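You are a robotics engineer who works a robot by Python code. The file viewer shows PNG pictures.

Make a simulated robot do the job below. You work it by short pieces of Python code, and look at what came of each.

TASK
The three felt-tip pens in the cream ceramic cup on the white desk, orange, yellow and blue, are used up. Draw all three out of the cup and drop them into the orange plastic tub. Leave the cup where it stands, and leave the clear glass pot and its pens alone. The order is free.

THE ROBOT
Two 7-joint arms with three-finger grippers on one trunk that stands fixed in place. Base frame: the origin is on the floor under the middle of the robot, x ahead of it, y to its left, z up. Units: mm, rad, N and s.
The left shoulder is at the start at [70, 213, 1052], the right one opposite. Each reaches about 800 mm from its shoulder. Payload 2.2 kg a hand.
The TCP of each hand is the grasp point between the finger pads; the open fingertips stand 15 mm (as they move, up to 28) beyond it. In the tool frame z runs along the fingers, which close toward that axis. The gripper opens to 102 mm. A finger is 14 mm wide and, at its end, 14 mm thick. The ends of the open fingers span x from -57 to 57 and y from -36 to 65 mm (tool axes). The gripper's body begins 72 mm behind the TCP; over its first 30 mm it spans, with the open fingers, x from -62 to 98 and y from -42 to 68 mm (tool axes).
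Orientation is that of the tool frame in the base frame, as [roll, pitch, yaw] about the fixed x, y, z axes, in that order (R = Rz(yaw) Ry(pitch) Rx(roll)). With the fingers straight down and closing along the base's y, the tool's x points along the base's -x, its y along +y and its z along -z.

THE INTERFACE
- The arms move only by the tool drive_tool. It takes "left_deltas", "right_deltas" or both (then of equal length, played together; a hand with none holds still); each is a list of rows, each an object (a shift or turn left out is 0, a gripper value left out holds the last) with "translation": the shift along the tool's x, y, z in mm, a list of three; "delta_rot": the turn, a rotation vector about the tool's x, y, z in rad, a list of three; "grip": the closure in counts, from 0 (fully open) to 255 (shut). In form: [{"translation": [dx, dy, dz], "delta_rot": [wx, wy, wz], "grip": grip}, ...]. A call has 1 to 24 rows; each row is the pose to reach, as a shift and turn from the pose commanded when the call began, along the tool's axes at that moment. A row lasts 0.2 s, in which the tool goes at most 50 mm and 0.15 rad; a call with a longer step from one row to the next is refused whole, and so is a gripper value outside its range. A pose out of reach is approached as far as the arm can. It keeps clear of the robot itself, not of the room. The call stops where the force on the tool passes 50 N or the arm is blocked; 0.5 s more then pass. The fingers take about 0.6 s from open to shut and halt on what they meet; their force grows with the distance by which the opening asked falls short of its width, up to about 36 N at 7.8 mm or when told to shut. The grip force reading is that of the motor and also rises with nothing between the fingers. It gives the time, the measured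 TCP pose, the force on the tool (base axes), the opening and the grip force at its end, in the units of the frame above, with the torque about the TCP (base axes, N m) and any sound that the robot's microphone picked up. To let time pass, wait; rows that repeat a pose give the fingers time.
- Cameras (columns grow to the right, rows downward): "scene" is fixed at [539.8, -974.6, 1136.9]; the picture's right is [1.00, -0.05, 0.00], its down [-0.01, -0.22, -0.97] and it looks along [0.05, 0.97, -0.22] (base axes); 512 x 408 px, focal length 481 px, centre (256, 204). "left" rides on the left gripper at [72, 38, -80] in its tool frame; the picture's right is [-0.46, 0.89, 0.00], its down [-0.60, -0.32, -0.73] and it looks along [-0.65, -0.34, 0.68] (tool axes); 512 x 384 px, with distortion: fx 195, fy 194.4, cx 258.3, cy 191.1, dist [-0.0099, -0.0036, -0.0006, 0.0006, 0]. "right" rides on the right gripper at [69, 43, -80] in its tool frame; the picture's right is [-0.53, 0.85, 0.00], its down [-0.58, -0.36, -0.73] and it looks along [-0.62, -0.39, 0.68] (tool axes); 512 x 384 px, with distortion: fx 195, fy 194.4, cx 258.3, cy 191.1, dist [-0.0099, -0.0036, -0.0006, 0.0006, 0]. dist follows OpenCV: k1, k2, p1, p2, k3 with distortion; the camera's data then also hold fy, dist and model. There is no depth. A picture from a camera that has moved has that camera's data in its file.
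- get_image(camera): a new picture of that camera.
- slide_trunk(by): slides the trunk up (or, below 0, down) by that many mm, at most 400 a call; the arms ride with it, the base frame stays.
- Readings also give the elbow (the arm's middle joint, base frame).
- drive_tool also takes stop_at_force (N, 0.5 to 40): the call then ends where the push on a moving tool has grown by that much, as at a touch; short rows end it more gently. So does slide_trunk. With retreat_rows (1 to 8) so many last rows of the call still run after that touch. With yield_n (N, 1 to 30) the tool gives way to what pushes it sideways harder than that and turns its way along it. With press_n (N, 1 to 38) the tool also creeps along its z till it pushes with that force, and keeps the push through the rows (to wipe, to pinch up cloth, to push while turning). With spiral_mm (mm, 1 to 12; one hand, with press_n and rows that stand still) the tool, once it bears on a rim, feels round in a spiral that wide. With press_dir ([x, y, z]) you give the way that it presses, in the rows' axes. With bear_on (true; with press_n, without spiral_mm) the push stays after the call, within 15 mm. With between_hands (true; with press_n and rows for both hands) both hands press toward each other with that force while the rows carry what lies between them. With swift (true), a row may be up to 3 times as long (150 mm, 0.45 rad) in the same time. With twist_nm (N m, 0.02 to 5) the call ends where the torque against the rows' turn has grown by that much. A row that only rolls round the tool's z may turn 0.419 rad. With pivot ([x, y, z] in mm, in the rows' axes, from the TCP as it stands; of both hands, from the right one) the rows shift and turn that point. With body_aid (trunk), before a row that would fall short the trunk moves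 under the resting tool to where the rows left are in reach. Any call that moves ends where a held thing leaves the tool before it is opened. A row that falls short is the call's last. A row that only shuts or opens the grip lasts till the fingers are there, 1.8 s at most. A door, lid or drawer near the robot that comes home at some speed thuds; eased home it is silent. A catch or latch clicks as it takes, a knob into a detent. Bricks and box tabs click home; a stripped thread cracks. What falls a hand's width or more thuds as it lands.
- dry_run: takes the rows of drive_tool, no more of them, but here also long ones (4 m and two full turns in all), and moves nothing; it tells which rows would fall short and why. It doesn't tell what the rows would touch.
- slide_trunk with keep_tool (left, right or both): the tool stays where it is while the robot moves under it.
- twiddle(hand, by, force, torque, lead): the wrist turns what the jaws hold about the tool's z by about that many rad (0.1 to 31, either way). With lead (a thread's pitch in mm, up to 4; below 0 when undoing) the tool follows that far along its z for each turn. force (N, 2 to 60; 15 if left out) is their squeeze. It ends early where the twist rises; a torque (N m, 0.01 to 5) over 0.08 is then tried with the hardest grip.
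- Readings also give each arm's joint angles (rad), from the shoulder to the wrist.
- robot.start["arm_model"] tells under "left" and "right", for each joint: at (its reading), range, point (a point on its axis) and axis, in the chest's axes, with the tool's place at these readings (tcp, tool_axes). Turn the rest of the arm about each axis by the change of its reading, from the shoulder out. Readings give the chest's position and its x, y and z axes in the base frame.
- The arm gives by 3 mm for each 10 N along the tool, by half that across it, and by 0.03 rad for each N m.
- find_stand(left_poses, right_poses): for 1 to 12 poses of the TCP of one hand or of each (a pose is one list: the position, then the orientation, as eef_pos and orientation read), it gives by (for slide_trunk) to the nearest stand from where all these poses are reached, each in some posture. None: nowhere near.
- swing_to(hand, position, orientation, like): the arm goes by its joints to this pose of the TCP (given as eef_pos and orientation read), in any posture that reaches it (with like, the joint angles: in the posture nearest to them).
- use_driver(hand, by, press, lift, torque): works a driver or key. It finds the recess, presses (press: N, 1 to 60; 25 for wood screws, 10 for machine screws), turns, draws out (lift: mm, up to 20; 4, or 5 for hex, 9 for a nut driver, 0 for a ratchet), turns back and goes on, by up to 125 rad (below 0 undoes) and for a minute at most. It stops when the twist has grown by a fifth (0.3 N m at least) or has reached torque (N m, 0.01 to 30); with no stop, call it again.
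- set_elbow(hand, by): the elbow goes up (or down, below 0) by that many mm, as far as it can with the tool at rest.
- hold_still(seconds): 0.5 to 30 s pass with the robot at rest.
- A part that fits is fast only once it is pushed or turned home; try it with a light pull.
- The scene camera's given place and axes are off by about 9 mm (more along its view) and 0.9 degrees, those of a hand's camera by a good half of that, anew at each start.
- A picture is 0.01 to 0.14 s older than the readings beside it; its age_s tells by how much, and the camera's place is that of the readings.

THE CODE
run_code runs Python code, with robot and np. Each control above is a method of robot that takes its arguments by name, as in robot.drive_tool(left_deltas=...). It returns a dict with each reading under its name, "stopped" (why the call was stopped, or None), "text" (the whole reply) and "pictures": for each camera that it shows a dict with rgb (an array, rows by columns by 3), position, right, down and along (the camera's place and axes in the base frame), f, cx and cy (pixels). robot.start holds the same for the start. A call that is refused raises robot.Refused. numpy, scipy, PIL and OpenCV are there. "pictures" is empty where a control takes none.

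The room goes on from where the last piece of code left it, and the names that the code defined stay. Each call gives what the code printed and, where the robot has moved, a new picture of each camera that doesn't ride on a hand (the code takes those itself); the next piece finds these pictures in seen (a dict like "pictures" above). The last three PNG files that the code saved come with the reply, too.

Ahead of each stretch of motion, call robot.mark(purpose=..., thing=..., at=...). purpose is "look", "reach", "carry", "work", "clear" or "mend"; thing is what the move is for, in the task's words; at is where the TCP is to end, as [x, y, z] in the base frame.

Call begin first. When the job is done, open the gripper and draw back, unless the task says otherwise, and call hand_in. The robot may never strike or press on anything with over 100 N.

Request:
begin()

```text
The code runs in /workdir/runs/start0.
time_s: 0.0
left_eef_pos: [502.8, -2.8, 1146.2]
left_orientation: [3.141, 0.001, 3.141]
left_force: [-0.6, -0.1, 0.0]
left_ft_torque: [0.03, 0.0, 0.02]
left_width: 99.9
left_grip_force: 0.0
left_joint angles: [2.22, -0.124, -1.682, 0.552, -1.047, 2.011, -2.384]
left_elbow: [305.6, 148.2, 1229.2]
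right_eef_pos: [360.9, -412.0, 1117.0]
right_orientation: [-3.14, 0.0, -3.141]
right_force: [0.2, 0.6, 0.2]
right_ft_torque: [-0.03, -0.02, -0.01]
right_width: 99.5
right_grip_force: 0.1
right_joint angles: [-0.017, 2.206, 0.37, 1.58, 2.238, -1.843, 0.232]
right_elbow: [98.3, -450.7, 1240.4]
trunk travel left (down, up): [-589.0, 351.0]
chest position: [0.4, -0.4, 1051.1]
chest axes: [[1.0, 0.0, 0.0], [0.0, 1.0, 0.0], [0.0, 0.0, 1.0]]
at 0 s; pictures: scene
```

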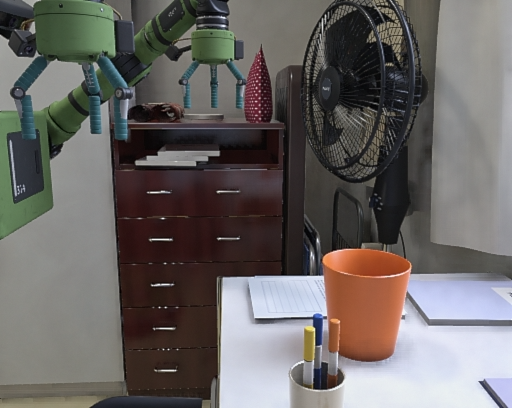

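```python
from PIL import Image
print(robot.start.keys())
print(robot.start['arm_model'])
def save(p,name,s=2,box=None):
    im=Image.fromarray(np.asarray(p['rgb']).astype('uint8'))
    if box: im=im.crop(box)
    im.resize((im.width*s,im.height*s),Image.LANCZOS).save(name)
P0={}
for c in ['scene','left','right']:
    r=robot.get_image(camera=c); p=r['pictures'][c]; P0[c]=p
    print(c,{k:v for k,v in p.items() if k!='rgb'})
    save(p,c+'.png')
print(r['text'])
```

```text
dict_keys(['stopped', 'text', 'time_s', 'left_eef_pos', 'left_orientation', 'left_force', 'left_ft_torque', 'left_width', 'left_grip_force', 'left_joint angles', 'left_elbow', 'right_eef_pos', 'right_orientation', 'right_force', 'right_ft_torque', 'right_width', 'right_grip_force', 'right_joint angles', 'right_elbow', 'trunk travel left (down, up)', 'chest position', 'chest axes', 'pictures', 'arm_model'])
{'left': {'at': [2.22006, -0.12305, -1.6818, 0.55187, -1.04702, 2.00992, -2.38377], 'range': [[-1.15192, 2.96706], [-0.40143, 2.56563], [-2.56563, 2.56563], [0.03491, 2.51327], [-2.86234, 2.86234], [-2.00713, 2.00713], [-3.00197, 3.00197]], 'point': [[70.0, 146.2, 0.0], [70.0, 213.3, 0.0], [141.5, 202.2, 54.3], [307.5, 147.9, 176.3], [378.7, 114.8, 227.3], [503.2, -2.9, 307.9], [503.2, -2.9, 252.9]], 'axis': [[0.0, -1.0, 0.0], [-0.6046, 0.0, 0.7965], [-0.7905, 0.1228, -0.6001], [0.6118, 0.1099, -0.7834], [-0.6573, 0.6217, -0.4261], [0.6871, 0.7265, 0.0], [-0.0007, 0.0007, 1.0]], 'slides': [False, False, False, False, False, False, False], 'tcp': [503.3, -3.0, 94.4], 'tool_axes': [[-1.0, -0.0003, -0.0007], [-0.0003, 1.0, -0.0007], [0.0007, -0.0007, -1.0]]}, 'right': {'at': [-0.0178, 2.20522, 0.37071, 1.57987, 2.23716, -1.84377, 0.23248], 'range': [[-1.15192, 2.96706], [-0.40143, 2.56563], [-2.56563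, 2.56563], [0.03491, 2.51327], [-2.86234, 2.86234], [-2.00713, 2.00713], [-3.00197, 3.00197]], 'point': [[70.0, -146.2, 0.0], [70.0, -213.3, 0.0], [71.0, -286.2, 53.6], [100.1, -450.0, 186.6], [184.1, -453.3, 227.8], [361.5, -411.3, 278.8], [361.5, -411.3, 223.8]], 'axis': [[0.0, -1.0, 0.0], [-0.9998, 0.0, 0.0178], [0.0105, -0.8054, 0.5926], [-0.3488, 0.5525, 0.757], [0.937, 0.222, 0.2698], [0.2306, -0.9731, -0.0002], [0.0001, 0.0002, -1.0]], 'slides': [False, False, False, False, False, False, False], 'tcp': [361.5, -411.3, 65.3], 'tool_axes': [[-1.0, -0.0003, -0.0001], [-0.0003, 1.0, 0.0002], [0.0001, 0.0002, -1.0]]}}
scene {'position': array([ 539.8, -974.6, 1136.9]), 'right': array([ 0.9988, -0.0494,  0.    ]), 'down': array([-0.0111, -0.2242, -0.9745]), 'along': array([ 0.0481,  0.9733, -0.2244]), 'f': 480.7, 'cx': 256.0, 'cy': 204.0, 'age_s': 0.047}
left {'position': array([ 431.4,   35.2, 1226.9]), 'right': array([ 4.646e-01,  8.856e-01, -7.000e-04]), 'down': array([ 0.6032, -0.3159,  0.7323]), 'along': array([ 0.6483, -0.3406, -0.681 ]), 'f': 195.0, 'cx': 258.3, 'cy': 191.1, 'fy': 194.4, 'dist': array([-0.0099, -0.0036, -0.0006,  0.0006,  0.    ]), 'model': 'radial', 'age_s': 0.03}
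right {'position': array([ 293.3, -367.8, 1197.3]), 'right': array([ 5.347e-01,  8.450e-01, -8.000e-04]), 'down': array([ 0.5762, -0.3639,  0.7319]), 'along': array([ 0.6182, -0.3918, -0.6814]), 'f': 195.0, 'cx': 258.3, 'cy': 191.1, 'fy': 194.4, 'dist': array([-0.0099, -0.0036, -0.0006,  0.0006,  0.    ]), 'model': 'radial', 'age_s': 0.036}
taken
at 0 s; pictures: scene.png, left.png, right.png
```

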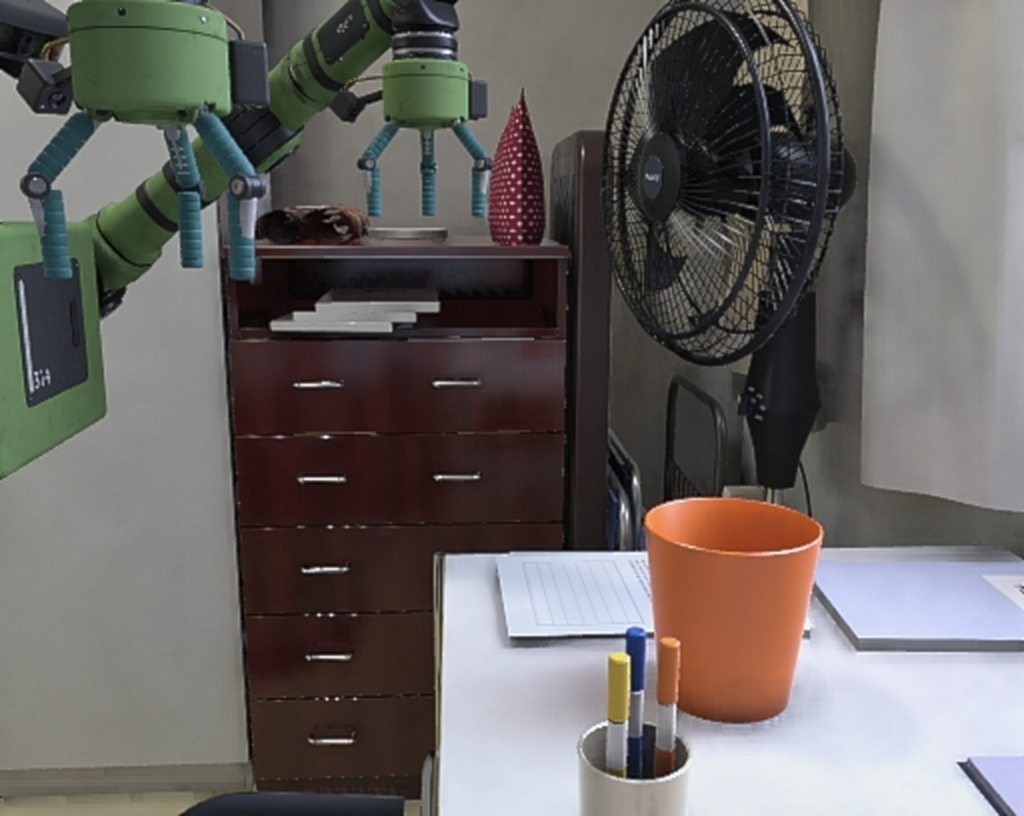

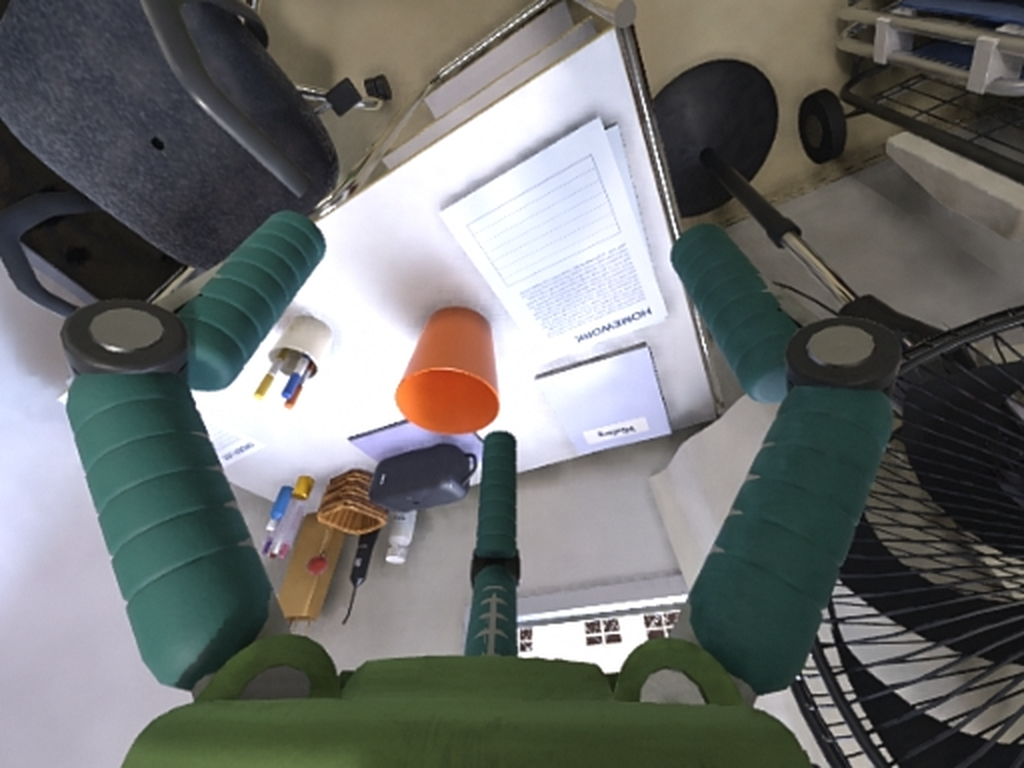

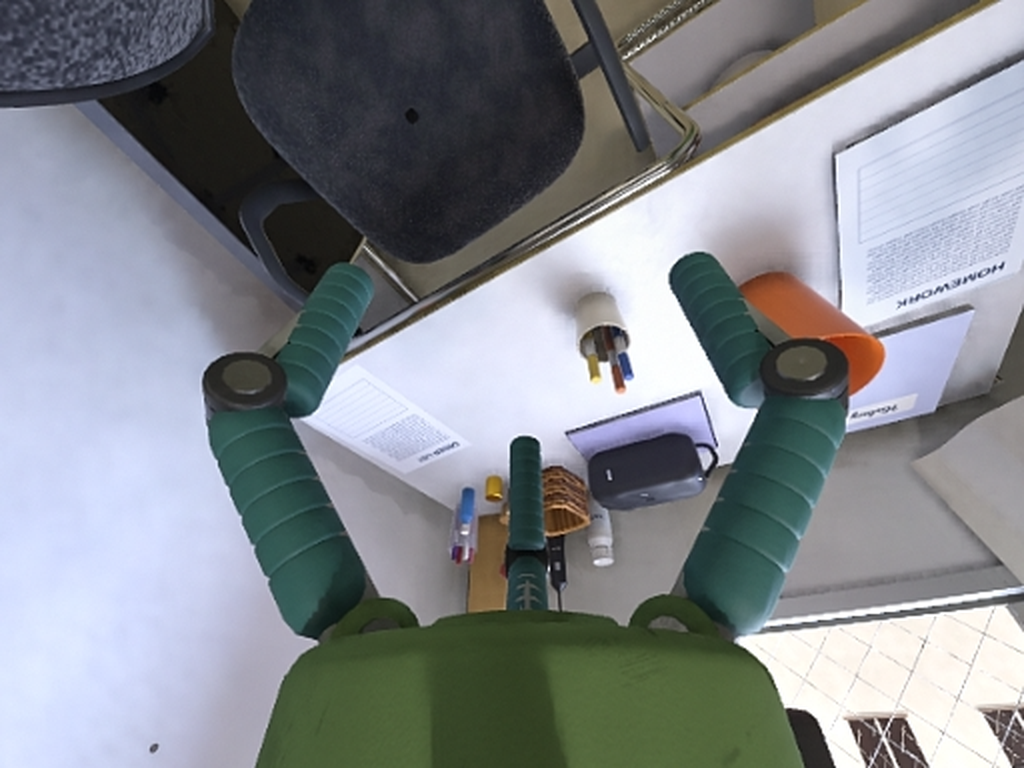

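```python
save(P0['scene'],'a.png',8,(270,300,370,408))
save(P0['left'],'b.png',10,(110,145,190,215))
save(P0['right'],'c.png',10,(265,135,340,205))
```

```text
at 0 s; pictures: a.png, b.png, c.png
```

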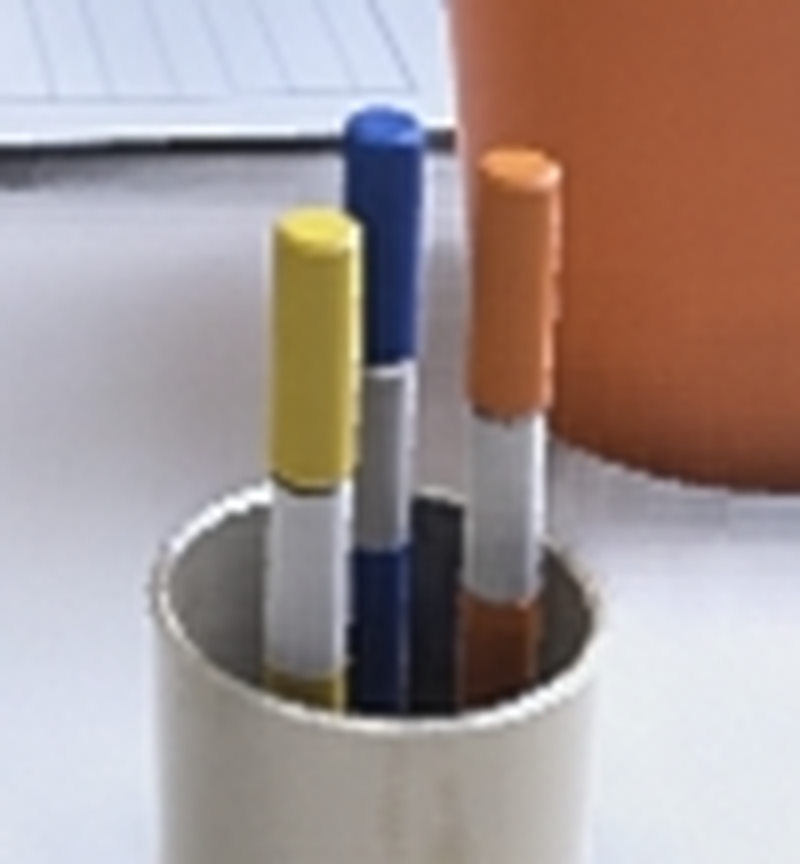

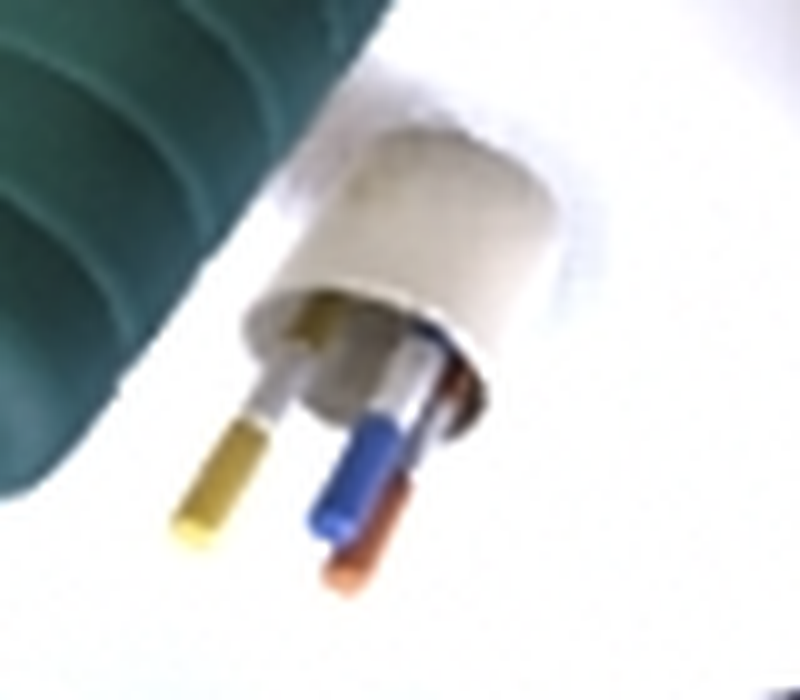

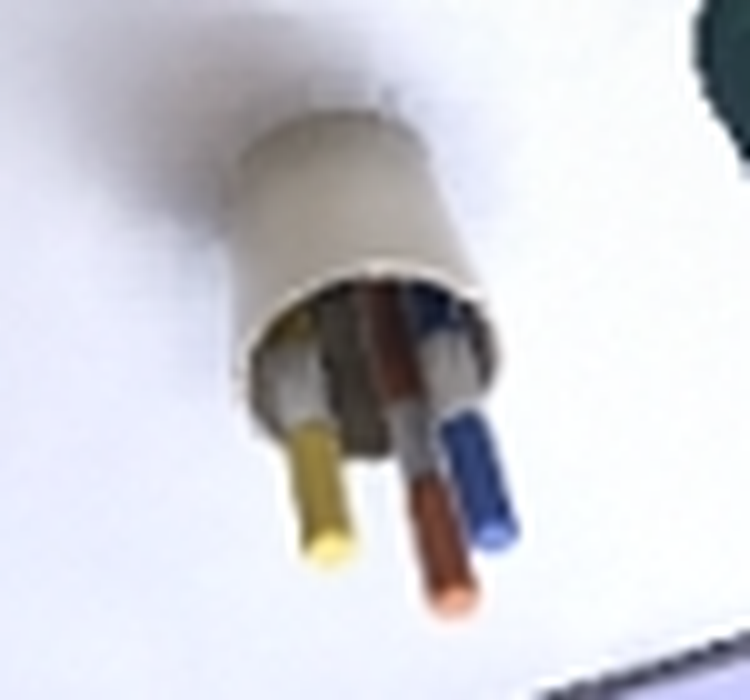

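```python
import cv2
from scipy.spatial.transform import Rotation as Rot
from scipy.optimize import least_squares
np.set_printoptions(precision=3,suppress=True)
def ray(p,u,v):
    if 'dist' in p:
        K=np.array([[p['f'],0,p['cx']],[0,p['fy'],p['cy']],[0,0,1]])
        x,y=cv2.undistortPoints(np.array([[[u,v]]],float),K,np.array(p['dist']))[0,0]
    else: x,y=(u-p['cx'])/p['f'],(v-p['cy'])/p['f']
    d=x*p['right']+y*p['down']+p['along']
    return np.array(p['position']),d/np.linalg.norm(d)
def proj(p,X):
    X=np.atleast_2d(X)-p['position']
    C=np.stack([X@p['right'],X@p['down'],X@p['along']],1)
    if 'dist' in p:
        K=np.array([[p['f'],0,p['cx']],[0,p['fy'],p['cy']],[0,0,1]])
        return cv2.projectPoints(C,np.zeros(3),np.zeros(3),K,np.array(p['dist']))[0][:,0]
    return C[:,:2]/C[:,2:]*p['f']+[p['cx'],p['cy']]
def tri(rs):
    A=np.zeros((3,3));b=np.zeros(3)
    for o,d in rs:
        M=np.eye(3)-np.outer(d,d);A+=M;b+=M@o
    X=np.linalg.solve(A,b)
    return X,[np.linalg.norm(np.cross(X-o,d)) for o,d in rs]
def onz(r,z):
    o,d=r; return o+d*(z-o[2])/d[2]
S=lambda x,y:(270+x/8,300+y/8)
L=lambda x,y:(110+x/10,145+y/10)
R=lambda x,y:(265+x/10,135+y/10)
obs={'yt':(S(316,228),L(193,528),R(329,545)),'bt':(S(385,125),L(332,523),R(495,532)),'ot':(S(520,167),L(345,577),R(452,598)),
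'yc':(S(311,475),L(252,430),R(313,435)),'bc':(S(380,358),L(382,425),R(463,420)),'oc':(S(508,403),L(395,480),R(428,480)),
'rim':(S(378,603),L(366,362),R(372,365))}
for k,v in obs.items():
    rs=[ray(P0[c],*uv) for c,uv in zip(['scene','left','right'],v)]
    print(k,*tri(rs), tri(rs[1:])[0])
save(P0['scene'],'a.png',5,(300,230,440,380))
save(P0['left'],'b.png',8,(180,140,270,230))
save(P0['right'],'c.png',8,(350,120,460,210))
```

```text
yt [ 626.926 -470.361  875.015] [np.float64(2.19966557743452), np.float64(2.017065136162228), np.float64(3.640898939817622)] [ 624.653 -467.295  879.112]
bt [ 643.767 -435.274  874.153] [np.float64(2.9180476730977416), np.float64(1.7041847169575226), np.float64(4.239417712955579)] [ 641.883 -432.595  878.292]
ot [ 661.067 -452.044  874.505] [np.float64(2.40417922602366), np.float64(1.3052680127748442), np.float64(3.556414963691441)] [ 659.87  -450.086  877.462]
yc [ 627.438 -470.266  836.303] [np.float64(2.9005421254148533), np.float64(2.344329608834307), np.float64(4.390966769982544)] [ 624.362 -465.996  842.327]
bc [ 643.801 -436.129  835.406] [np.float64(2.8571966625992324), np.float64(1.829201644962603), np.float64(4.0798836333284525)] [ 641.355 -432.934  840.483]
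oc [ 660.696 -451.521  835.628] [np.float64(2.5330004106907), np.float64(1.1947658357476396), np.float64(2.9212528690114588)] [ 658.79  -448.864  839.702]
rim [ 640.539 -454.923  805.002] [np.float64(2.6647959731169815), np.float64(3.2114289350240472), np.float64(5.064181950952363)] [ 637.017 -450.681  811.518]
at 0 s; pictures: a.png, b.png, c.png
```

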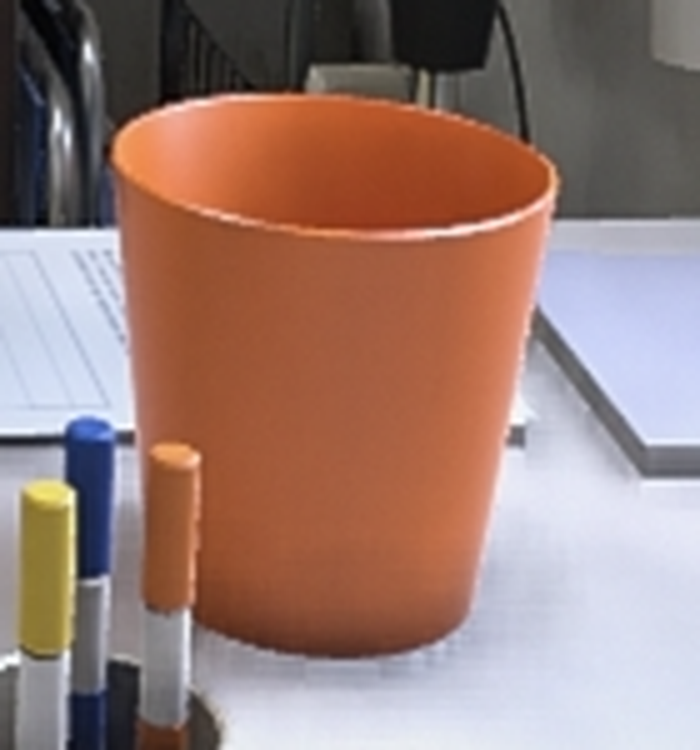

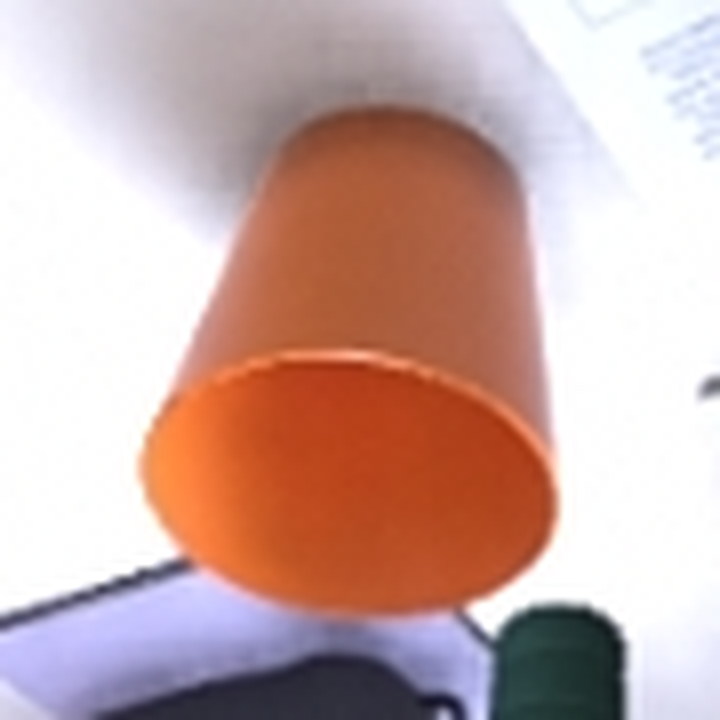

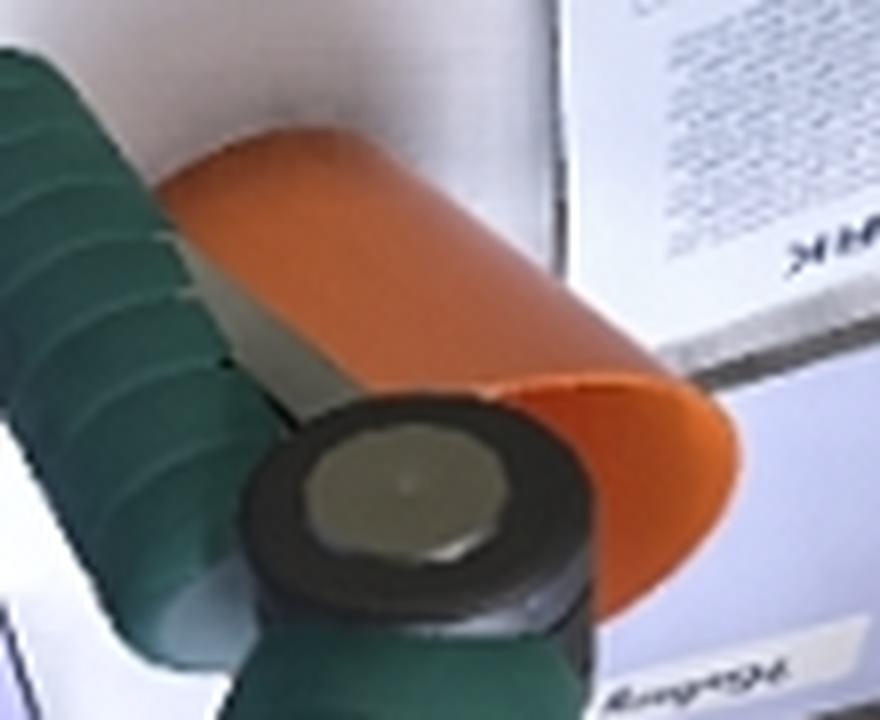

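```python
def fitcirc(sets,x0):
    def f(q):
        out=[]
        for p,pts in sets:
            t=np.linspace(0,2*np.pi,1441)
            C=np.stack([q[0]+q[3]*np.cos(t),q[1]+q[3]*np.sin(t),q[2]+0*t],1)
            uv=proj(p,C)
            for a in pts: out.append(np.min(np.linalg.norm(uv-a,axis=1)))
        return out
    s=least_squares(f,x0,diff_step=1e-3);return s.x,s.fun
sc=[(300+x/5,230+y/5) for x,y in [(111,155),(170,105),(280,94),(430,110),(530,150),(557,183),(500,222),(390,236),(250,222),(150,192)]]
le=[(180+x/8,140+y/8) for x,y in [(141,465),(200,380),(340,353),(480,398),(556,500),(500,588),(380,617),(220,572)]]
ri=[(350+x/8,120+y/8) for x,y in [(500,385),(600,373),(700,395),(742,460),(690,560),(610,620)]]
print(fitcirc([(P0['scene'],sc),(P0['left'],le),(P0['right'],ri)],[760,-200,870,70]))
sc=[(300+x/5,230+y/5) for x,y in [(205,630),(260,650),(340,657),(420,647),(468,618)]]
le=[(180+x/8,140+y/8) for x,y in [(282,150),(325,115),(390,103),(470,122),(520,175)]]
ri=[(350+x/8,120+y/8) for x,y in [(165,185),(230,143),(300,127),(350,133)]]
print(fitcirc([(P0['scene'],sc),(P0['left'],le),(P0['right'],ri)],[760,-200,720,50]))
sc=[S(*a) for a in [(153,590),(200,520),(260,488),(440,488),(570,555),(602,615),(540,700),(420,728),(280,708),(185,655)]]
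le=[L(*a) for a in [(243,325),(280,288),(350,283),(440,320),(489,400),(460,440),(330,420),(265,370)]]
ri=[R(*a) for a in [(243,380),(280,305),(370,270),(460,290),(500,355),(370,462),(280,445)]]
print(fitcirc([(P0['scene'],sc),(P0['left'],le),(P0['right'],ri)],[640,-455,805,35]))
for k,v in robot.start.items():
    if k not in('pictures','text','arm_model'):print(k,v)
```

```text
(array([ 758.224, -248.548,  874.209,   70.279]), array([3.243, 0.783, 2.052, 2.697, 3.774, 2.526, 0.078, 0.824, 1.308,
       2.634, 0.084, 0.617, 0.472, 0.263, 1.475, 1.798, 1.341, 0.352,
       3.966, 3.771, 1.715, 2.77 , 4.115, 3.86 ]))
(array([ 760.024, -245.701,  718.952,   48.148]), array([2.409, 1.089, 0.609, 0.924, 0.079, 1.594, 1.393, 1.276, 1.787,
       1.863, 3.   , 2.727, 2.493, 1.509]))
(array([ 640.309, -456.41 ,  804.333,   33.632]), array([0.715, 0.441, 0.074, 0.494, 0.782, 0.473, 0.152, 0.071, 0.261,
       0.713, 0.956, 0.606, 0.506, 0.328, 0.017, 0.355, 0.293, 0.088,
       1.611, 2.227, 1.827, 0.444, 2.159, 2.131, 0.941]))
stopped None
time_s 0.0
left_eef_pos [502.8, -2.8, 1146.2]
left_orientation [3.141, 0.001, 3.141]
left_force [-0.6, -0.1, 0.0]
left_ft_torque [0.03, 0.0, 0.02]
left_width 99.9
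left_grip_force 0.0
left_joint angles [2.22, -0.124, -1.682, 0.552, -1.047, 2.011, -2.384]
left_elbow [305.6, 148.2, 1229.2]
right_eef_pos [360.9, -412.0, 1117.0]
right_orientation [-3.14, 0.0, -3.141]
right_force [0.2, 0.6, 0.2]
right_ft_torque [-0.03, -0.02, -0.01]
right_width 99.5
right_grip_force 0.1
right_joint angles [-0.017, 2.206, 0.37, 1.58, 2.238, -1.843, 0.232]
right_elbow [98.3, -450.7, 1240.4]
trunk travel left (down, up) [-589.0, 351.0]
chest position [0.4, -0.4, 1051.1]
chest axes [[1.0, 0.0, 0.0], [0.0, 1.0, 0.0], [0.0, 0.0, 1.0]]
at 0 s; pictures: none, as the robot has not moved
```

```python
AM=robot.start['arm_model']['right']
def fk(q,chest=(0.4,-0.4,1051.1)):
    Rm=np.eye(3);t=np.zeros(3);pts=[]
    for i in range(7):
        p=np.array(AM['point'][i]);a=np.array(AM['axis'][i]);a=a/np.linalg.norm(a)
        pts.append(Rm@p+t+chest)
        Ri=Rot.from_rotvec(a*(q[i]-AM['at'][i])).as_matrix()
        t=Rm@(p-Ri@p)+t;Rm=Rm@Ri
    return Rm@np.array(AM['tcp'])+t+chest,Rm@np.array(AM['tool_axes']).T,pts
def Rtool(psi,dip,top=True):
    psi,dip=np.radians([psi,dip])
    z=np.array([np.cos(psi)*np.cos(dip),np.sin(psi)*np.cos(dip),-np.sin(dip)])
    x=np.array([np.cos(psi)*np.sin(dip),np.sin(psi)*np.sin(dip),np.cos(dip)])*(1 if top else -1)
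    return np.stack([x,np.cross(z,x),z],1)
lo,hi=np.array(AM['range']).T
def ik(p,Rm,q0,ez=None,chest=(0.4,-0.4,1051.1)):
    def f(q):
        a,b,pts=fk(q,chest)
        return np.r_[a-p,300*Rot.from_matrix(b@Rm.T).as_rotvec(),0.5*(q-q0),0 if ez is None else 0.1*(pts[3][2]-ez)]
    s=least_squares(f,np.clip(q0,lo+.01,hi-.01),bounds=(lo,hi));return s.x,np.linalg.norm(s.fun[:6]),fk(s.x,chest)[2][3]
q0=np.array(robot.start['right_joint angles'])
eul=lambda Rm:Rot.from_matrix(Rm).as_euler('xyz').tolist()
print(robot.find_stand(right_poses=[[627,-470,860,3.1416,0,3.1416]])['text'])
for top in (True,False):
  for j7 in ((-2,2) if top else (0,)):
    q=q0.copy();q[6]=j7
    for nm,p,psi in [('pre',[560,-450,910],-15),('y',[613,-462,856],-15),('b',[635,-423,856],-40),('up',[635,-423,1030],-40),('tub',[743,-248,1030],5),('tubl',[743,-248,940],5)]:
        q,e,el=ik(np.array(p),Rtool(psi,15,top),q);print(top,nm,q,round(e,2),el)
print('seat hole',tri([ray(P0['left'],157/2,143/2),ray(P0['right'],412/2,115/2)]))
for z in (800,900,1000):print(z,[onz(ray(P0['right'],*uv),z) for uv in [(107,5),(95,30),(60,48),(0,53)]])
save(P0['right'],'a.png',3,(0,0,360,190));save(P0['left'],'b.png',4,(0,0,240,170))
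```

```text
by: None
True pre [ 0.     1.124  0.005  2.037  0.179 -0.822 -2.13 ] 0.0 [  99.18  -485.665  920.869]
True y [ 0.231  0.943 -0.193  1.737  0.101 -0.666 -2.24 ] 0.0 [ 139.376 -454.447  880.698]
True b [ 0.493  0.551 -0.33   1.647 -0.427 -1.198 -2.093] 0.0 [ 218.314 -363.575  833.356]
True up [ 0.849  0.576 -0.296  1.756 -0.208 -1.503 -2.417] 0.0 [ 281.754 -370.95   901.583]
True tub [ 0.999  0.433 -0.371  1.457  0.408 -0.994 -2.88 ] 0.0 [ 318.771 -330.714  923.142]
True tubl [ 0.811  0.427 -0.369  1.445  0.337 -0.806 -2.86 ] 0.0 [ 291.072 -329.08   878.632]
True pre [-0.603  2.232 -0.132  2.037  2.862  0.897  2.593] 0.02 [ 197.14  -454.09  1184.903]
True y [-0.982  2.302  0.079  1.737  2.816  0.87   2.74 ] 0.0 [ 255.211 -436.559 1140.162]
True b [-1.152  2.116  0.384  1.816  2.862  1.123  2.511] 110.69 [ 232.418 -466.    1094.082]
True up [-1.152  1.928  0.781  1.909  2.862  1.178  2.089] 139.77 [ 192.332 -489.13  1083.068]
True tub [-0.908  2.566  0.463  1.446  2.862  0.334  2.664] 32.69 [ 291.111 -367.179 1190.681]
True tubl [-1.13   2.566  0.545  1.432  2.862  0.498  2.591] 18.16 [ 316.937 -365.458 1140.211]
False pre [ 0.066  0.762  0.208  2.037  0.291 -0.915  0.513] 0.01 [ 112.643 -426.074  839.285]
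False y [ 0.207  0.676  0.071  1.737  0.223 -0.713  0.454] 0.0 [ 146.608 -404.044  828.132]
False b [ 0.441  0.306 -0.057  1.647 -0.547 -1.072  0.788] 0.0 [ 219.304 -303.122  802.937]
False up [ 0.802  0.341 -0.058  1.755 -0.378 -1.429  0.478] 0.0 [ 295.061 -313.014  873.849]
False tub [ 0.95   0.249 -0.126  1.457  0.307 -1.066  0.038] 0.0 [ 325.392 -284.417  903.684]
False tubl [ 0.763  0.243 -0.122  1.445  0.294 -0.87   0.021] 0.0 [ 293.875 -282.834  858.66 ]
seat hole (array([ 331.919, -577.749,  514.426]), [np.float64(5.197792544168117), np.float64(5.197792544168034)])
800 [array([ 187.401, -568.955,  800.   ]), array([ 193.131, -614.716,  800.   ]), array([ 172.085, -690.159,  800.   ]), array([ 113.163, -788.627,  800.   ])]
900 [array([ 214.056, -518.324,  900.   ]), array([ 218.344, -552.568,  900.   ]), array([ 202.594, -609.022,  900.   ]), array([ 158.503, -682.705,  900.   ])]
1000 [array([ 240.71 , -467.694, 1000.   ]), array([ 243.556, -490.419, 1000.   ]), array([ 233.104, -527.884, 1000.   ]), array([ 203.843, -576.783, 1000.   ])]
at 0 s; pictures: scene, a.png, b.png
```

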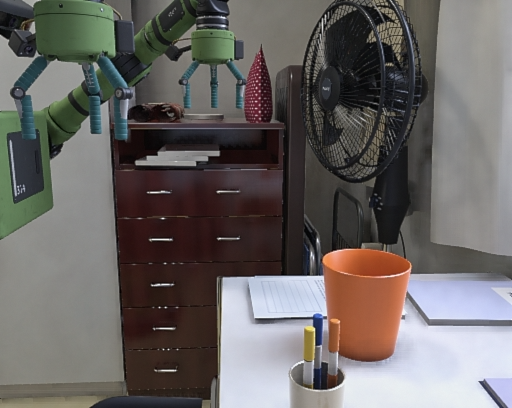

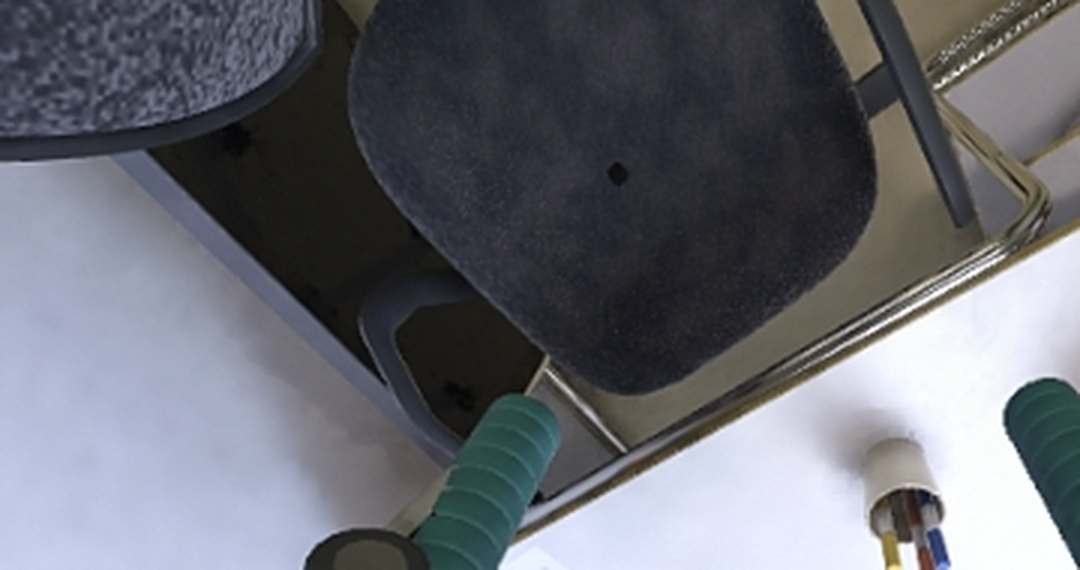

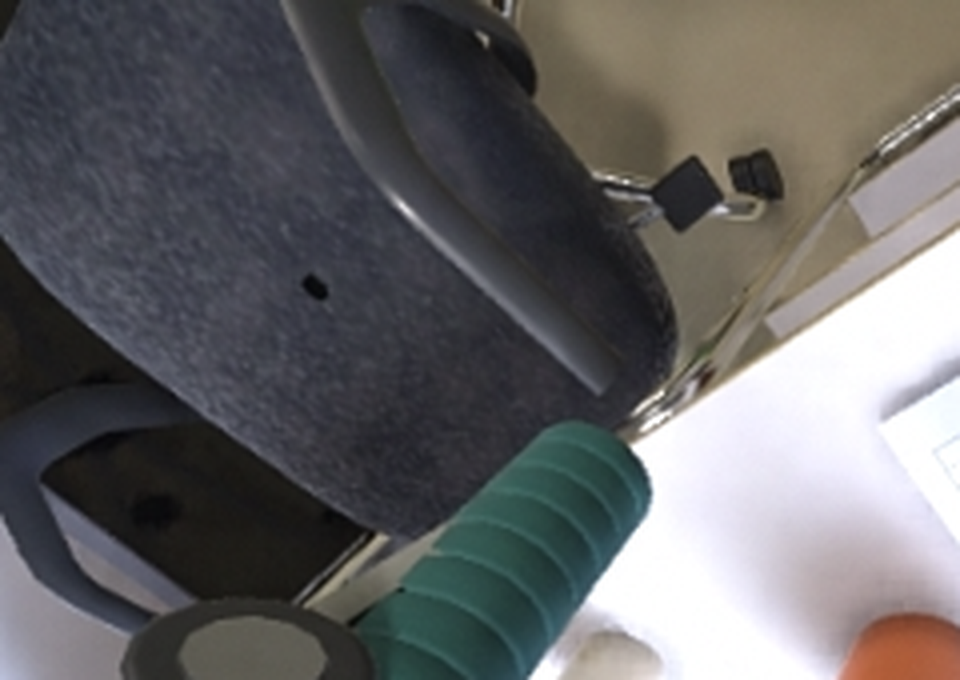

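```python
print('armrest tip',tri([ray(P0['left'],605/4,388/4),ray(P0['right'],965/3,222/3)]))
def ikm(p,Rm,q0,chest=(0.4,-0.4,1051.1)):
    def f(q):
        a,b,pts=fk(q,chest)
        m=np.minimum(q-lo,hi-q)
        return np.r_[a-p,300*Rot.from_matrix(b@Rm.T).as_rotvec(),0.05*(q-q0),3*np.exp(-m/0.2)]
    s=least_squares(f,np.clip(q0,lo+.01,hi-.01),bounds=(lo,hi));q=s.x
    return q,np.linalg.norm(s.fun[:6]),fk(q,chest)[2][3],np.minimum(q-lo,hi-q).min()
for dz in (0,-80):
 for dip in (15,25,35):
    q=np.array([-0.7,2.3,0.08,1.74,-0.33,-0.87,-0.4])
    for nm,p,psi in [('y',[627,-470,852],-30),('y0',[627,-470,852],10),('b',[644,-435,852],-30),('o',[661,-452,852],-10),('up',[644,-435,1020],-30),('tub',[750,-248,1020],15),('tubl',[750,-248,930],15),('tubl',[750,-248,930],30)]:
        Rm=Rtool(psi,dip)
        q,e,el,m=ikm(np.array(p)-14*Rm[:,2],Rm,q,(0.4,-0.4,1051.1+dz));print(dz,dip,nm,q,round(e,1),el.round(),round(m,2))
```

```text
armrest tip (array([ 487.707, -318.869,  689.363]), [np.float64(6.22065342016764), np.float64(6.2206534201676)])
0 15 y [-1.066  2.37   0.233  1.739  0.081 -1.054 -0.6  ] 0.1 [ 277. -419. 1133.] 0.09
0 15 y0 [-1.     2.156  0.041  1.457 -1.35  -0.678  0.288] 0.1 [ 227. -464. 1118.] 0.15
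0 15 b [-1.12   2.448  0.315  1.717  0.169 -1.096 -0.635] 0.2 [ 296. -400. 1130.] 0.03
0 15 o [-1.065  2.334  0.16   1.594 -0.421 -0.756 -0.33 ] 0.1 [ 269. -428. 1129.] 0.09
0 15 up [-0.772  2.197  0.58   1.828  0.471 -1.055 -1.286] 0.0 [ 220. -449. 1170.] 0.37
0 15 tub [-1.007  2.434  0.716  1.424  0.046 -0.192 -1.048] 0.1 [ 286. -395. 1162.] 0.13
0 15 tubl [-1.134  2.52   0.553  1.405 -0.599 -0.376 -0.333] 0.2 [ 311. -377. 1136.] 0.02
0 15 tubl [-1.152  2.566  0.402  1.191 -1.651 -0.497  0.723] 1.5 [ 318. -369. 1132.] 0.0
0 25 y [-0.981  2.311  0.284  1.729  0.292 -0.862 -0.842] 0.0 [ 260. -431. 1145.] 0.17
0 25 y0 [-0.895  2.127  0.084  1.464 -1.582 -0.384  0.473] 0.0 [ 214. -469. 1130.] 0.26
0 25 b [-1.043  2.392  0.366  1.707  0.37  -0.914 -0.859] 0.1 [ 281. -412. 1143.] 0.11
0 25 o [-0.985  2.29   0.218  1.581 -0.192 -0.491 -0.595] 0.0 [ 255. -437. 1140.] 0.17
0 25 up [-0.754  2.196  0.659  1.744  0.774 -1.004 -1.54 ] 0.0 [ 218. -448. 1175.] 0.37
0 25 tub [-1.009  2.455  0.812  1.326  1.504 -0.251 -2.508] 0.1 [ 289. -389. 1166.] 0.11
0 25 tubl [-1.109  2.514  0.637  1.35   0.179 -0.133 -1.12 ] 0.2 [ 308. -377. 1144.] 0.04
0 25 tubl [-1.147  2.533  0.557  1.137  0.715  0.317 -1.735] 0.3 [ 314. -374. 1134.] 0.0
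0 35 y [-0.93   2.282  0.338  1.666  0.625 -0.716 -1.173] 0.0 [ 250. -436. 1151.] 0.22
0 35 y0 [-0.854  2.138  0.148  1.425  0.74   0.19  -1.852] 0.0 [ 214. -466. 1138.] 0.3
0 35 b [-0.996  2.363  0.419  1.645  0.677 -0.773 -1.162] 0.1 [ 272. -417. 1150.] 0.16
0 35 o [-0.949  2.283  0.285  1.514  0.42  -0.294 -1.204] 0.0 [ 252. -437. 1147.] 0.2
0 35 up [-0.766  2.221  0.737  1.614  1.083 -1.01  -1.801] 0.0 [ 223. -442. 1179.] 0.35
0 35 tub [-1.073  2.493  0.985  1.168  1.84  -0.546 -2.903] 0.3 [ 302. -377. 1159.] 0.07
0 35 tubl [-1.123  2.535  0.744  1.236  1.794 -0.268 -2.752] 0.3 [ 313. -370. 1144.] 0.03
0 35 tubl [-1.152  2.427  0.852  1.337  1.819 -0.261 -3.002] 45.1 [ 299. -395. 1132.] 0.0
-80 15 y [-0.847  2.208  0.338  1.833  0.208 -1.005 -0.948] 0.0 [ 228. -450. 1075.] 0.31
-80 15 y0 [-0.667  1.97   0.117  1.555 -1.636 -0.317  0.387] 0.0 [ 167. -490. 1048.] 0.48
-80 15 b [-0.926  2.302  0.427  1.811  0.277 -1.065 -0.942] 0.0 [ 254. -430. 1077.] 0.23
-80 15 o [-0.827  2.168  0.266  1.689 -0.199 -0.578 -0.749] 0.0 [ 219. -459. 1070.] 0.32
-80 15 up [-0.698  2.165  0.753  1.764  0.665 -1.079 -1.577] 0.0 [ 205. -453. 1099.] 0.4
-80 15 tub [-0.944  2.409  0.884  1.355  1.231 -0.226 -2.276] 0.0 [ 275. -399. 1096.] 0.16
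-80 15 tubl [-1.018  2.441  0.697  1.427 -0.08  -0.206 -0.917] 0.1 [ 288. -394. 1080.] 0.12
-80 15 tubl [-1.053  2.458  0.621  1.207  0.899  0.313 -1.943] 0.1 [ 294. -391. 1072.] 0.1
-80 25 y [-0.791  2.176  0.403  1.788  0.507 -0.88  -1.229] 0.0 [ 218. -455. 1080.] 0.36
-80 25 y0 [-0.628  1.972  0.197  1.526  0.286  0.123 -1.536] 0.0 [ 165. -489. 1054.] 0.52
-80 25 b [-0.874  2.269  0.49   1.766  0.552 -0.939 -1.197] 0.0 [ 243. -436. 1083.] 0.28
-80 25 o [-0.784  2.154  0.341  1.641  0.337 -0.413 -1.273] 0.0 [ 212. -460. 1075.] 0.37
-80 25 up [-0.71   2.191  0.843  1.645  0.951 -1.091 -1.809] 0.0 [ 210. -447. 1105.] 0.37
-80 25 tub [-0.99   2.447  1.037  1.214  1.74  -0.489 -2.826] 0.2 [ 285. -388. 1095.] 0.12
-80 25 tubl [-1.017  2.459  0.791  1.334  1.438 -0.227 -2.435] 0.1 [ 291. -388. 1084.] 0.11
-80 25 tubl [-1.054  2.479  0.723  1.118 -0.038  0.358 -1.04 ] 0.1 [ 298. -384. 1076.] 0.09
-80 35 y [-0.774  2.177  0.473  1.693  0.869 -0.821 -1.553] 0.0 [ 216. -454. 1084.] 0.38
-80 35 y0 [-0.649  2.03   0.275  1.454 -0.676  0.296 -0.534] 0.0 [ 177. -481. 1066.] 0.5
-80 35 b [-0.854  2.265  0.555  1.672  0.887 -0.871 -1.497] 0.0 [ 241. -436. 1087.] 0.3
-80 35 o [-0.788  2.178  0.424  1.542  1.083 -0.407 -1.984] 0.0 [ 218. -455. 1081.] 0.36
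-80 35 up [-0.747  2.239  0.932  1.479  1.209 -1.15  -2.033] 0.0 [ 222. -436. 1110.] 0.33
-80 35 tub [-1.101  2.521  1.3    1.004  1.768 -0.828 -3.002] 1.0 [ 307. -367. 1083.] 0.0
-80 35 tubl [-1.075  2.494  0.955  1.181  1.84  -0.514 -2.89 ] 0.3 [ 302. -377. 1078.] 0.07
-80 35 tubl [-1.152  2.377  1.132  1.307  1.741 -0.53  -3.002] 48.9 [ 291. -404. 1056.] 0.0
at 0 s; pictures: none, as the robot has not moved
```

```python
ch=(0.4,-0.4,1051.1+200)
q=np.array([0.6,1.0,-0.2,1.0,-0.3,-1.0,-2.0])
sol={}
for nm,p,psi in [('pre',[627-45,-470+43,895],-44),('y',[627,-470,852],-44),('up',[627,-470,1020],-44),('b',[644,-435,852],-32),('o',[661,-452,852],-30),('tub',[755,-248,1020],-10),('tubl',[755,-248,930],-10)]:
    Rm=Rtool(psi,20)
    q,e,el,m=ikm(np.array(p)-14*Rm[:,2],Rm,q,ch);print(nm,q,round(e,1),el.round(),round(m,2));sol[nm]=q
for s in np.linspace(0,1,11):
    a,b,pts=fk(q0+(sol['pre']-q0)*s,ch);print(round(s,1),a.round(),b[:,2],pts[3].round(),pts[5].round())
print([onz(ray(P0['left'],*uv),692) for uv in [(100,51),(151,97)]])
```

```text
pre [ 0.244  0.527 -0.416  1.533 -0.612 -1.132 -1.734] 0.0 [ 160. -355.  999.] 0.88
y [ 0.476  0.553 -0.635  1.086 -0.597 -0.931 -1.482] 0.0 [ 213. -357. 1026.] 0.95
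up [ 0.464  0.627 -0.327  1.607 -0.333 -1.224 -2.037] 0.0 [ 206. -383. 1040.] 0.78
b [ 0.441  0.581 -0.637  1.148 -0.601 -0.761 -1.541] 0.0 [ 203. -365. 1024.] 0.98
o [ 0.539  0.617 -0.757  1.025 -0.576 -0.67  -1.454] 0.0 [ 220. -372. 1041.] 0.99
tub [ 1.002  0.562 -1.118  1.29  -0.033 -0.846 -1.869] 0.0 [ 304. -352. 1117.] 0.96
tubl [ 0.963  0.473 -1.286  1.033 -0.249 -0.689 -1.549] 0.0 [ 306. -326. 1097.] 0.87
0.0 [ 362. -412. 1317.] [ 0.001  0.    -1.   ] [ 100. -450. 1438.] [ 362. -412. 1530.]
0.1 [ 379. -488. 1269.] [ 0.077 -0.093 -0.993] [  97. -479. 1395.] [ 363. -468. 1481.]
0.2 [ 390. -553. 1213.] [ 0.116 -0.201 -0.973] [  95. -500. 1347.] [ 365. -510. 1421.]
0.3 [ 397. -604. 1153.] [ 0.13  -0.313 -0.941] [  96. -512. 1296.] [ 369. -537. 1354.]
0.4 [ 404. -637. 1092.] [ 0.136 -0.423 -0.896] [ 100. -515. 1244.] [ 375. -547. 1283.]
0.5 [ 416. -652. 1033.] [ 0.153 -0.524 -0.838] [ 106. -509. 1193.] [ 383. -540. 1212.]
0.6 [ 435. -646.  981.] [ 0.195 -0.612 -0.766] [ 114. -494. 1144.] [ 393. -515. 1144.]
0.7 [ 462. -619.  938.] [ 0.273 -0.678 -0.682] [ 125. -470. 1099.] [ 404. -475. 1084.]
0.8 [ 497. -572.  908.] [ 0.386 -0.713 -0.586] [ 136. -438. 1058.] [ 414. -420. 1033.]
0.9 [ 535. -504.  895.] [ 0.526 -0.706 -0.474] [ 148. -400. 1025.] [ 423. -353.  996.]
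1.0 [ 573. -418.  900.] [ 0.676 -0.653 -0.342] [ 160. -355.  999.] [ 428. -279.  973.]
[array([ 353.174, -334.658,  692.   ]), array([ 481.484, -314.251,  692.   ])]
at 0 s; pictures: none, as the robot has not moved
```

```python
a0,R0,_=fk(q0)
qk=q0.copy()
for dz in np.linspace(10,200,20):
    qk,e,el=ik(a0,R0,qk,None,(0.4,-0.4,1051.1+dz))
print(qk,e,el)
Rm=Rtool(-44,20);pre=np.array([627-45,-470+43,895])-14*Rm[:,2]
for ez in (1050,1100,1150):
    q=sol['pre']
    for i in range(3):q,e,el=ik(pre,Rm,q,ez,ch)
    print(q,e,el)
    for st in (q0,qk):
        A=fk(st,ch)[0];d=(pre-A)/np.linalg.norm(pre-A)
        tr=np.array([fk(st+(q-st)*s,ch)[0] for s in np.linspace(0,1,21)])
        print('  dev',np.linalg.norm(np.cross(tr-A,d),axis=1).max(),'minz',tr[:,2].min())
# straight-line following
q=qk.copy();rv=Rot.from_matrix(R0.T@Rm).as_rotvec();print(rv,np.linalg.norm(rv))
for i,s in enumerate(np.linspace(0,1,41)):
    q,e,el=ik(a0+(pre-a0)*s,R0@Rot.from_rotvec(rv*s).as_matrix(),q,None,ch)
    if i%4==0:print(round(s,2),q,round(e,1),el.round())
r=robot.dry_run(right_deltas=[dict(translation=(R0.T@(pre-a0)).tolist(),delta_rot=rv.tolist())]);print(r)
```

```text
[ 0.02   1.846  0.057  2.006  1.852 -1.523  0.433] 7.697789913119684e-05 [  97.447 -503.471 1335.092]
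[ 0.461  0.76  -0.874  1.533 -0.41  -1.285 -1.443] 2.1872368509291265e-08 [ 191.008 -405.445 1050.   ]
  dev 266.5069909928325 minz 896.5172736489515
  dev 147.01905005533328 minz 893.677613748638
[ 0.775  0.865 -1.37   1.533 -0.221 -1.365 -1.191] 7.712364285685383e-08 [ 226.379 -424.868 1100.   ]
  dev 276.94977590749096 minz 895.8719886777188
  dev 157.45698260030161 minz 885.227585089836
[ 1.137  0.848 -1.911  1.533 -0.021 -1.396 -0.933] 1.4547942204751177e-07 [ 265.806 -421.898 1150.   ]
  dev 277.17917656325244 minz 884.034858305638
  dev 161.8184062101595 minz 863.6101922944632
[ 1.406  0.57  -2.009] 2.5176228111819614
0.0 [ 0.02   1.846  0.057  2.006  1.852 -1.523  0.433] 0.0 [  97. -503. 1335.]
0.1 [-0.314  2.023  0.215  1.981  1.814 -1.397  0.303] 0.0 [ 140. -482. 1373.]
0.2 [-0.525  2.171  0.286  1.957  1.736 -1.319  0.213] 0.0 [ 183. -458. 1390.]
0.3 [-0.688  2.304  0.321  1.933  1.631 -1.267  0.149] 0.0 [ 224. -432. 1395.]
0.4 [-0.824  2.427  0.33   1.905  1.507 -1.231  0.103] 0.0 [ 261. -404. 1390.]
0.5 [-0.946  2.54   0.319  1.873  1.369 -1.208  0.067] 0.0 [ 292. -377. 1377.]
0.6 [-1.09   2.566  0.375  1.833  1.17  -1.275  0.001] 0.0 [ 312. -369. 1347.]
0.7 [-1.152  2.566  0.361  1.84   0.969 -1.287 -0.087] 16.3 [ 317. -369. 1332.]
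0.8 [-1.152  2.566  0.286  1.869  0.776 -1.24  -0.18 ] 42.4 [ 317. -371. 1331.]
0.9 [-1.152  2.566  0.211  1.877  0.581 -1.183 -0.277] 66.7 [ 316. -373. 1330.]
1.0 [-1.152  2.566  0.139  1.866  0.386 -1.114 -0.376] 89.3 [ 315. -375. 1329.]
{'stopped': None, 'text': 'every row is in reach', 'every row is in reach': '', 'pictures': {}}
at 0 s; pictures: scene
```

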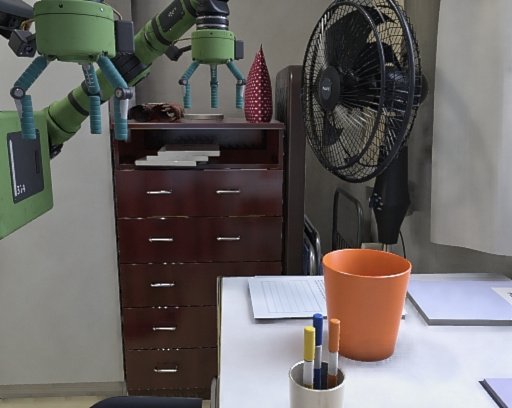

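```python
Rm=Rtool(-44,20);pre=np.array([565.,-410,940])
robot.mark(purpose='reach',thing='yellow felt-tip pen',at=[617,-461,857])
r=robot.slide_trunk(by=200,keep_tool='right');print(r['text'])
last=r
qs=np.array(r['right_joint angles']);ch=tuple(r['chest position'])
q=sol['pre']
for i in range(3):q,e,el=ik(pre,Rm,q,1065,ch)
qpre=q;print(q,e,el)
for s in np.linspace(0,1,11):
    a,b,pts=fk(qs+(q-qs)*s,ch);print(round(s,1),a.round(),b[:,2],pts[3].round(),pts[5].round())
```

```text
time_s: 3.5
left_eef_pos: [502.8, -2.4, 1345.7]
left_orientation: [3.141, 0.003, 3.141]
left_force: [0.0, 1.1, -0.2]
left_ft_torque: [-0.04, 0.01, 0.0]
left_width: 99.9
left_grip_force: 0.0
left_joint angles: [2.22, -0.122, -1.684, 0.557, -1.044, 2.007, -2.382]
left_elbow: [310.6, 148.4, 1426.5]
right_eef_pos: [360.6, -412.0, 1116.6]
right_orientation: [-3.14, 0.0, -3.141]
right_force: [0.1, -0.3, -0.1]
right_ft_torque: [0.01, 0.02, 0.0]
right_width: 99.5
right_grip_force: 0.1
right_joint angles: [0.019, 1.845, 0.056, 2.005, 1.85, -1.522, 0.433]
right_elbow: [99.5, -507.9, 1333.9]
trunk travel left (down, up): [-789.0, 151.0]
chest position: [0.3, 0.4, 1253.4]
chest axes: [[1.0, 0.0, 0.0001], [0.0, 1.0, -0.0001], [-0.0001, 0.0001, 1.0]]
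[ 0.477  0.82  -0.862  1.688 -0.348 -1.385 -1.507] 1.6463560882713585e-08 [ 188.723 -418.411 1065.   ]
0.0 [ 362. -411. 1118.] [ 0.001 -0.    -1.   ] [  97. -503. 1337.] [ 362. -411. 1332.]
0.1 [ 377. -450. 1087.] [ 0.063 -0.092 -0.994] [  96. -510. 1306.] [ 364. -430. 1299.]
0.2 [ 391. -483. 1056.] [ 0.111 -0.189 -0.976] [  97. -514. 1274.] [ 367. -443. 1264.]
0.3 [ 404. -508. 1025.] [ 0.15  -0.287 -0.946] [ 101. -514. 1242.] [ 372. -447. 1227.]
0.4 [ 418. -525.  996.] [ 0.189 -0.382 -0.904] [ 107. -510. 1210.] [ 378. -443. 1189.]
0.5 [ 435. -532.  970.] [ 0.235 -0.472 -0.85 ] [ 116. -503. 1180.] [ 385. -431. 1152.]
0.6 [ 456. -529.  950.] [ 0.293 -0.551 -0.781] [ 127. -493. 1152.] [ 393. -412. 1116.]
0.7 [ 480. -516.  935.] [ 0.368 -0.615 -0.697] [ 141. -478. 1126.] [ 401. -385. 1084.]
0.8 [ 507. -492.  928.] [ 0.459 -0.658 -0.597] [ 156. -461. 1102.] [ 409. -352. 1056.]
0.9 [ 536. -457.  930.] [ 0.564 -0.672 -0.479] [ 172. -441. 1082.] [ 416. -313. 1032.]
1.0 [ 565. -410.  940.] [ 0.676 -0.653 -0.342] [ 189. -418. 1065.] [ 421. -271. 1013.]
at 4 s; pictures: scene
```

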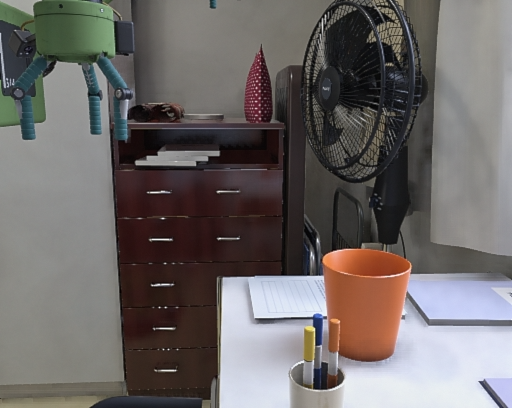

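```python
def pic(c): return robot.get_image(camera=c)['pictures'][c]
def picavg(c,n=4):
    ps=[pic(c) for i in range(n)];p=dict(ps[-1]);p['rgb']=np.mean([np.asarray(a['rgb'],float) for a in ps],0).round().astype('uint8');return p
def snap():
    return {c:picavg(c) for c in ('scene','right','left')}
P1=snap();P1['r']=last
r=robot.swing_to(hand='right',position=pre.tolist(),orientation=eul(Rm),like=qpre.tolist());print(r['text']);last=r
P2=snap();P2['r']=r
save(P2['right'],'a.png');save(P2['scene'],'b.png',4,(120,180,380,408));save(P2['left'],'c.png')
```

```text
time_s: 7.0
left_eef_pos: [502.7, -2.3, 1346.1]
left_orientation: [3.141, 0.001, 3.141]
left_force: [-0.7, 0.3, 0.3]
left_ft_torque: [-0.01, 0.01, -0.01]
left_width: 99.9
left_grip_force: 0.0
left_joint angles: [2.22, -0.124, -1.684, 0.55, -1.045, 2.011, -2.384]
left_elbow: [303.7, 149.6, 1426.8]
right_eef_pos: [565.6, -410.1, 939.8]
right_orientation: [3.131, -1.223, -0.759]
right_force: [0.6, -0.3, -0.6]
right_ft_torque: [0.01, 0.01, 0.0]
right_width: 99.5
right_grip_force: 0.1
right_joint angles: [0.475, 0.817, -0.853, 1.689, -0.351, -1.388, -1.517]
right_elbow: [186.0, -414.9, 1063.6]
trunk travel left (down, up): [-789.0, 151.0]
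chest position: [0.3, 0.3, 1253.0]
chest axes: [[1.0, 0.0, 0.0001], [0.0, 1.0, 0.0], [-0.0001, 0.0, 1.0]]
at 7 s; pictures: scene, a.png, b.png, c.png
```

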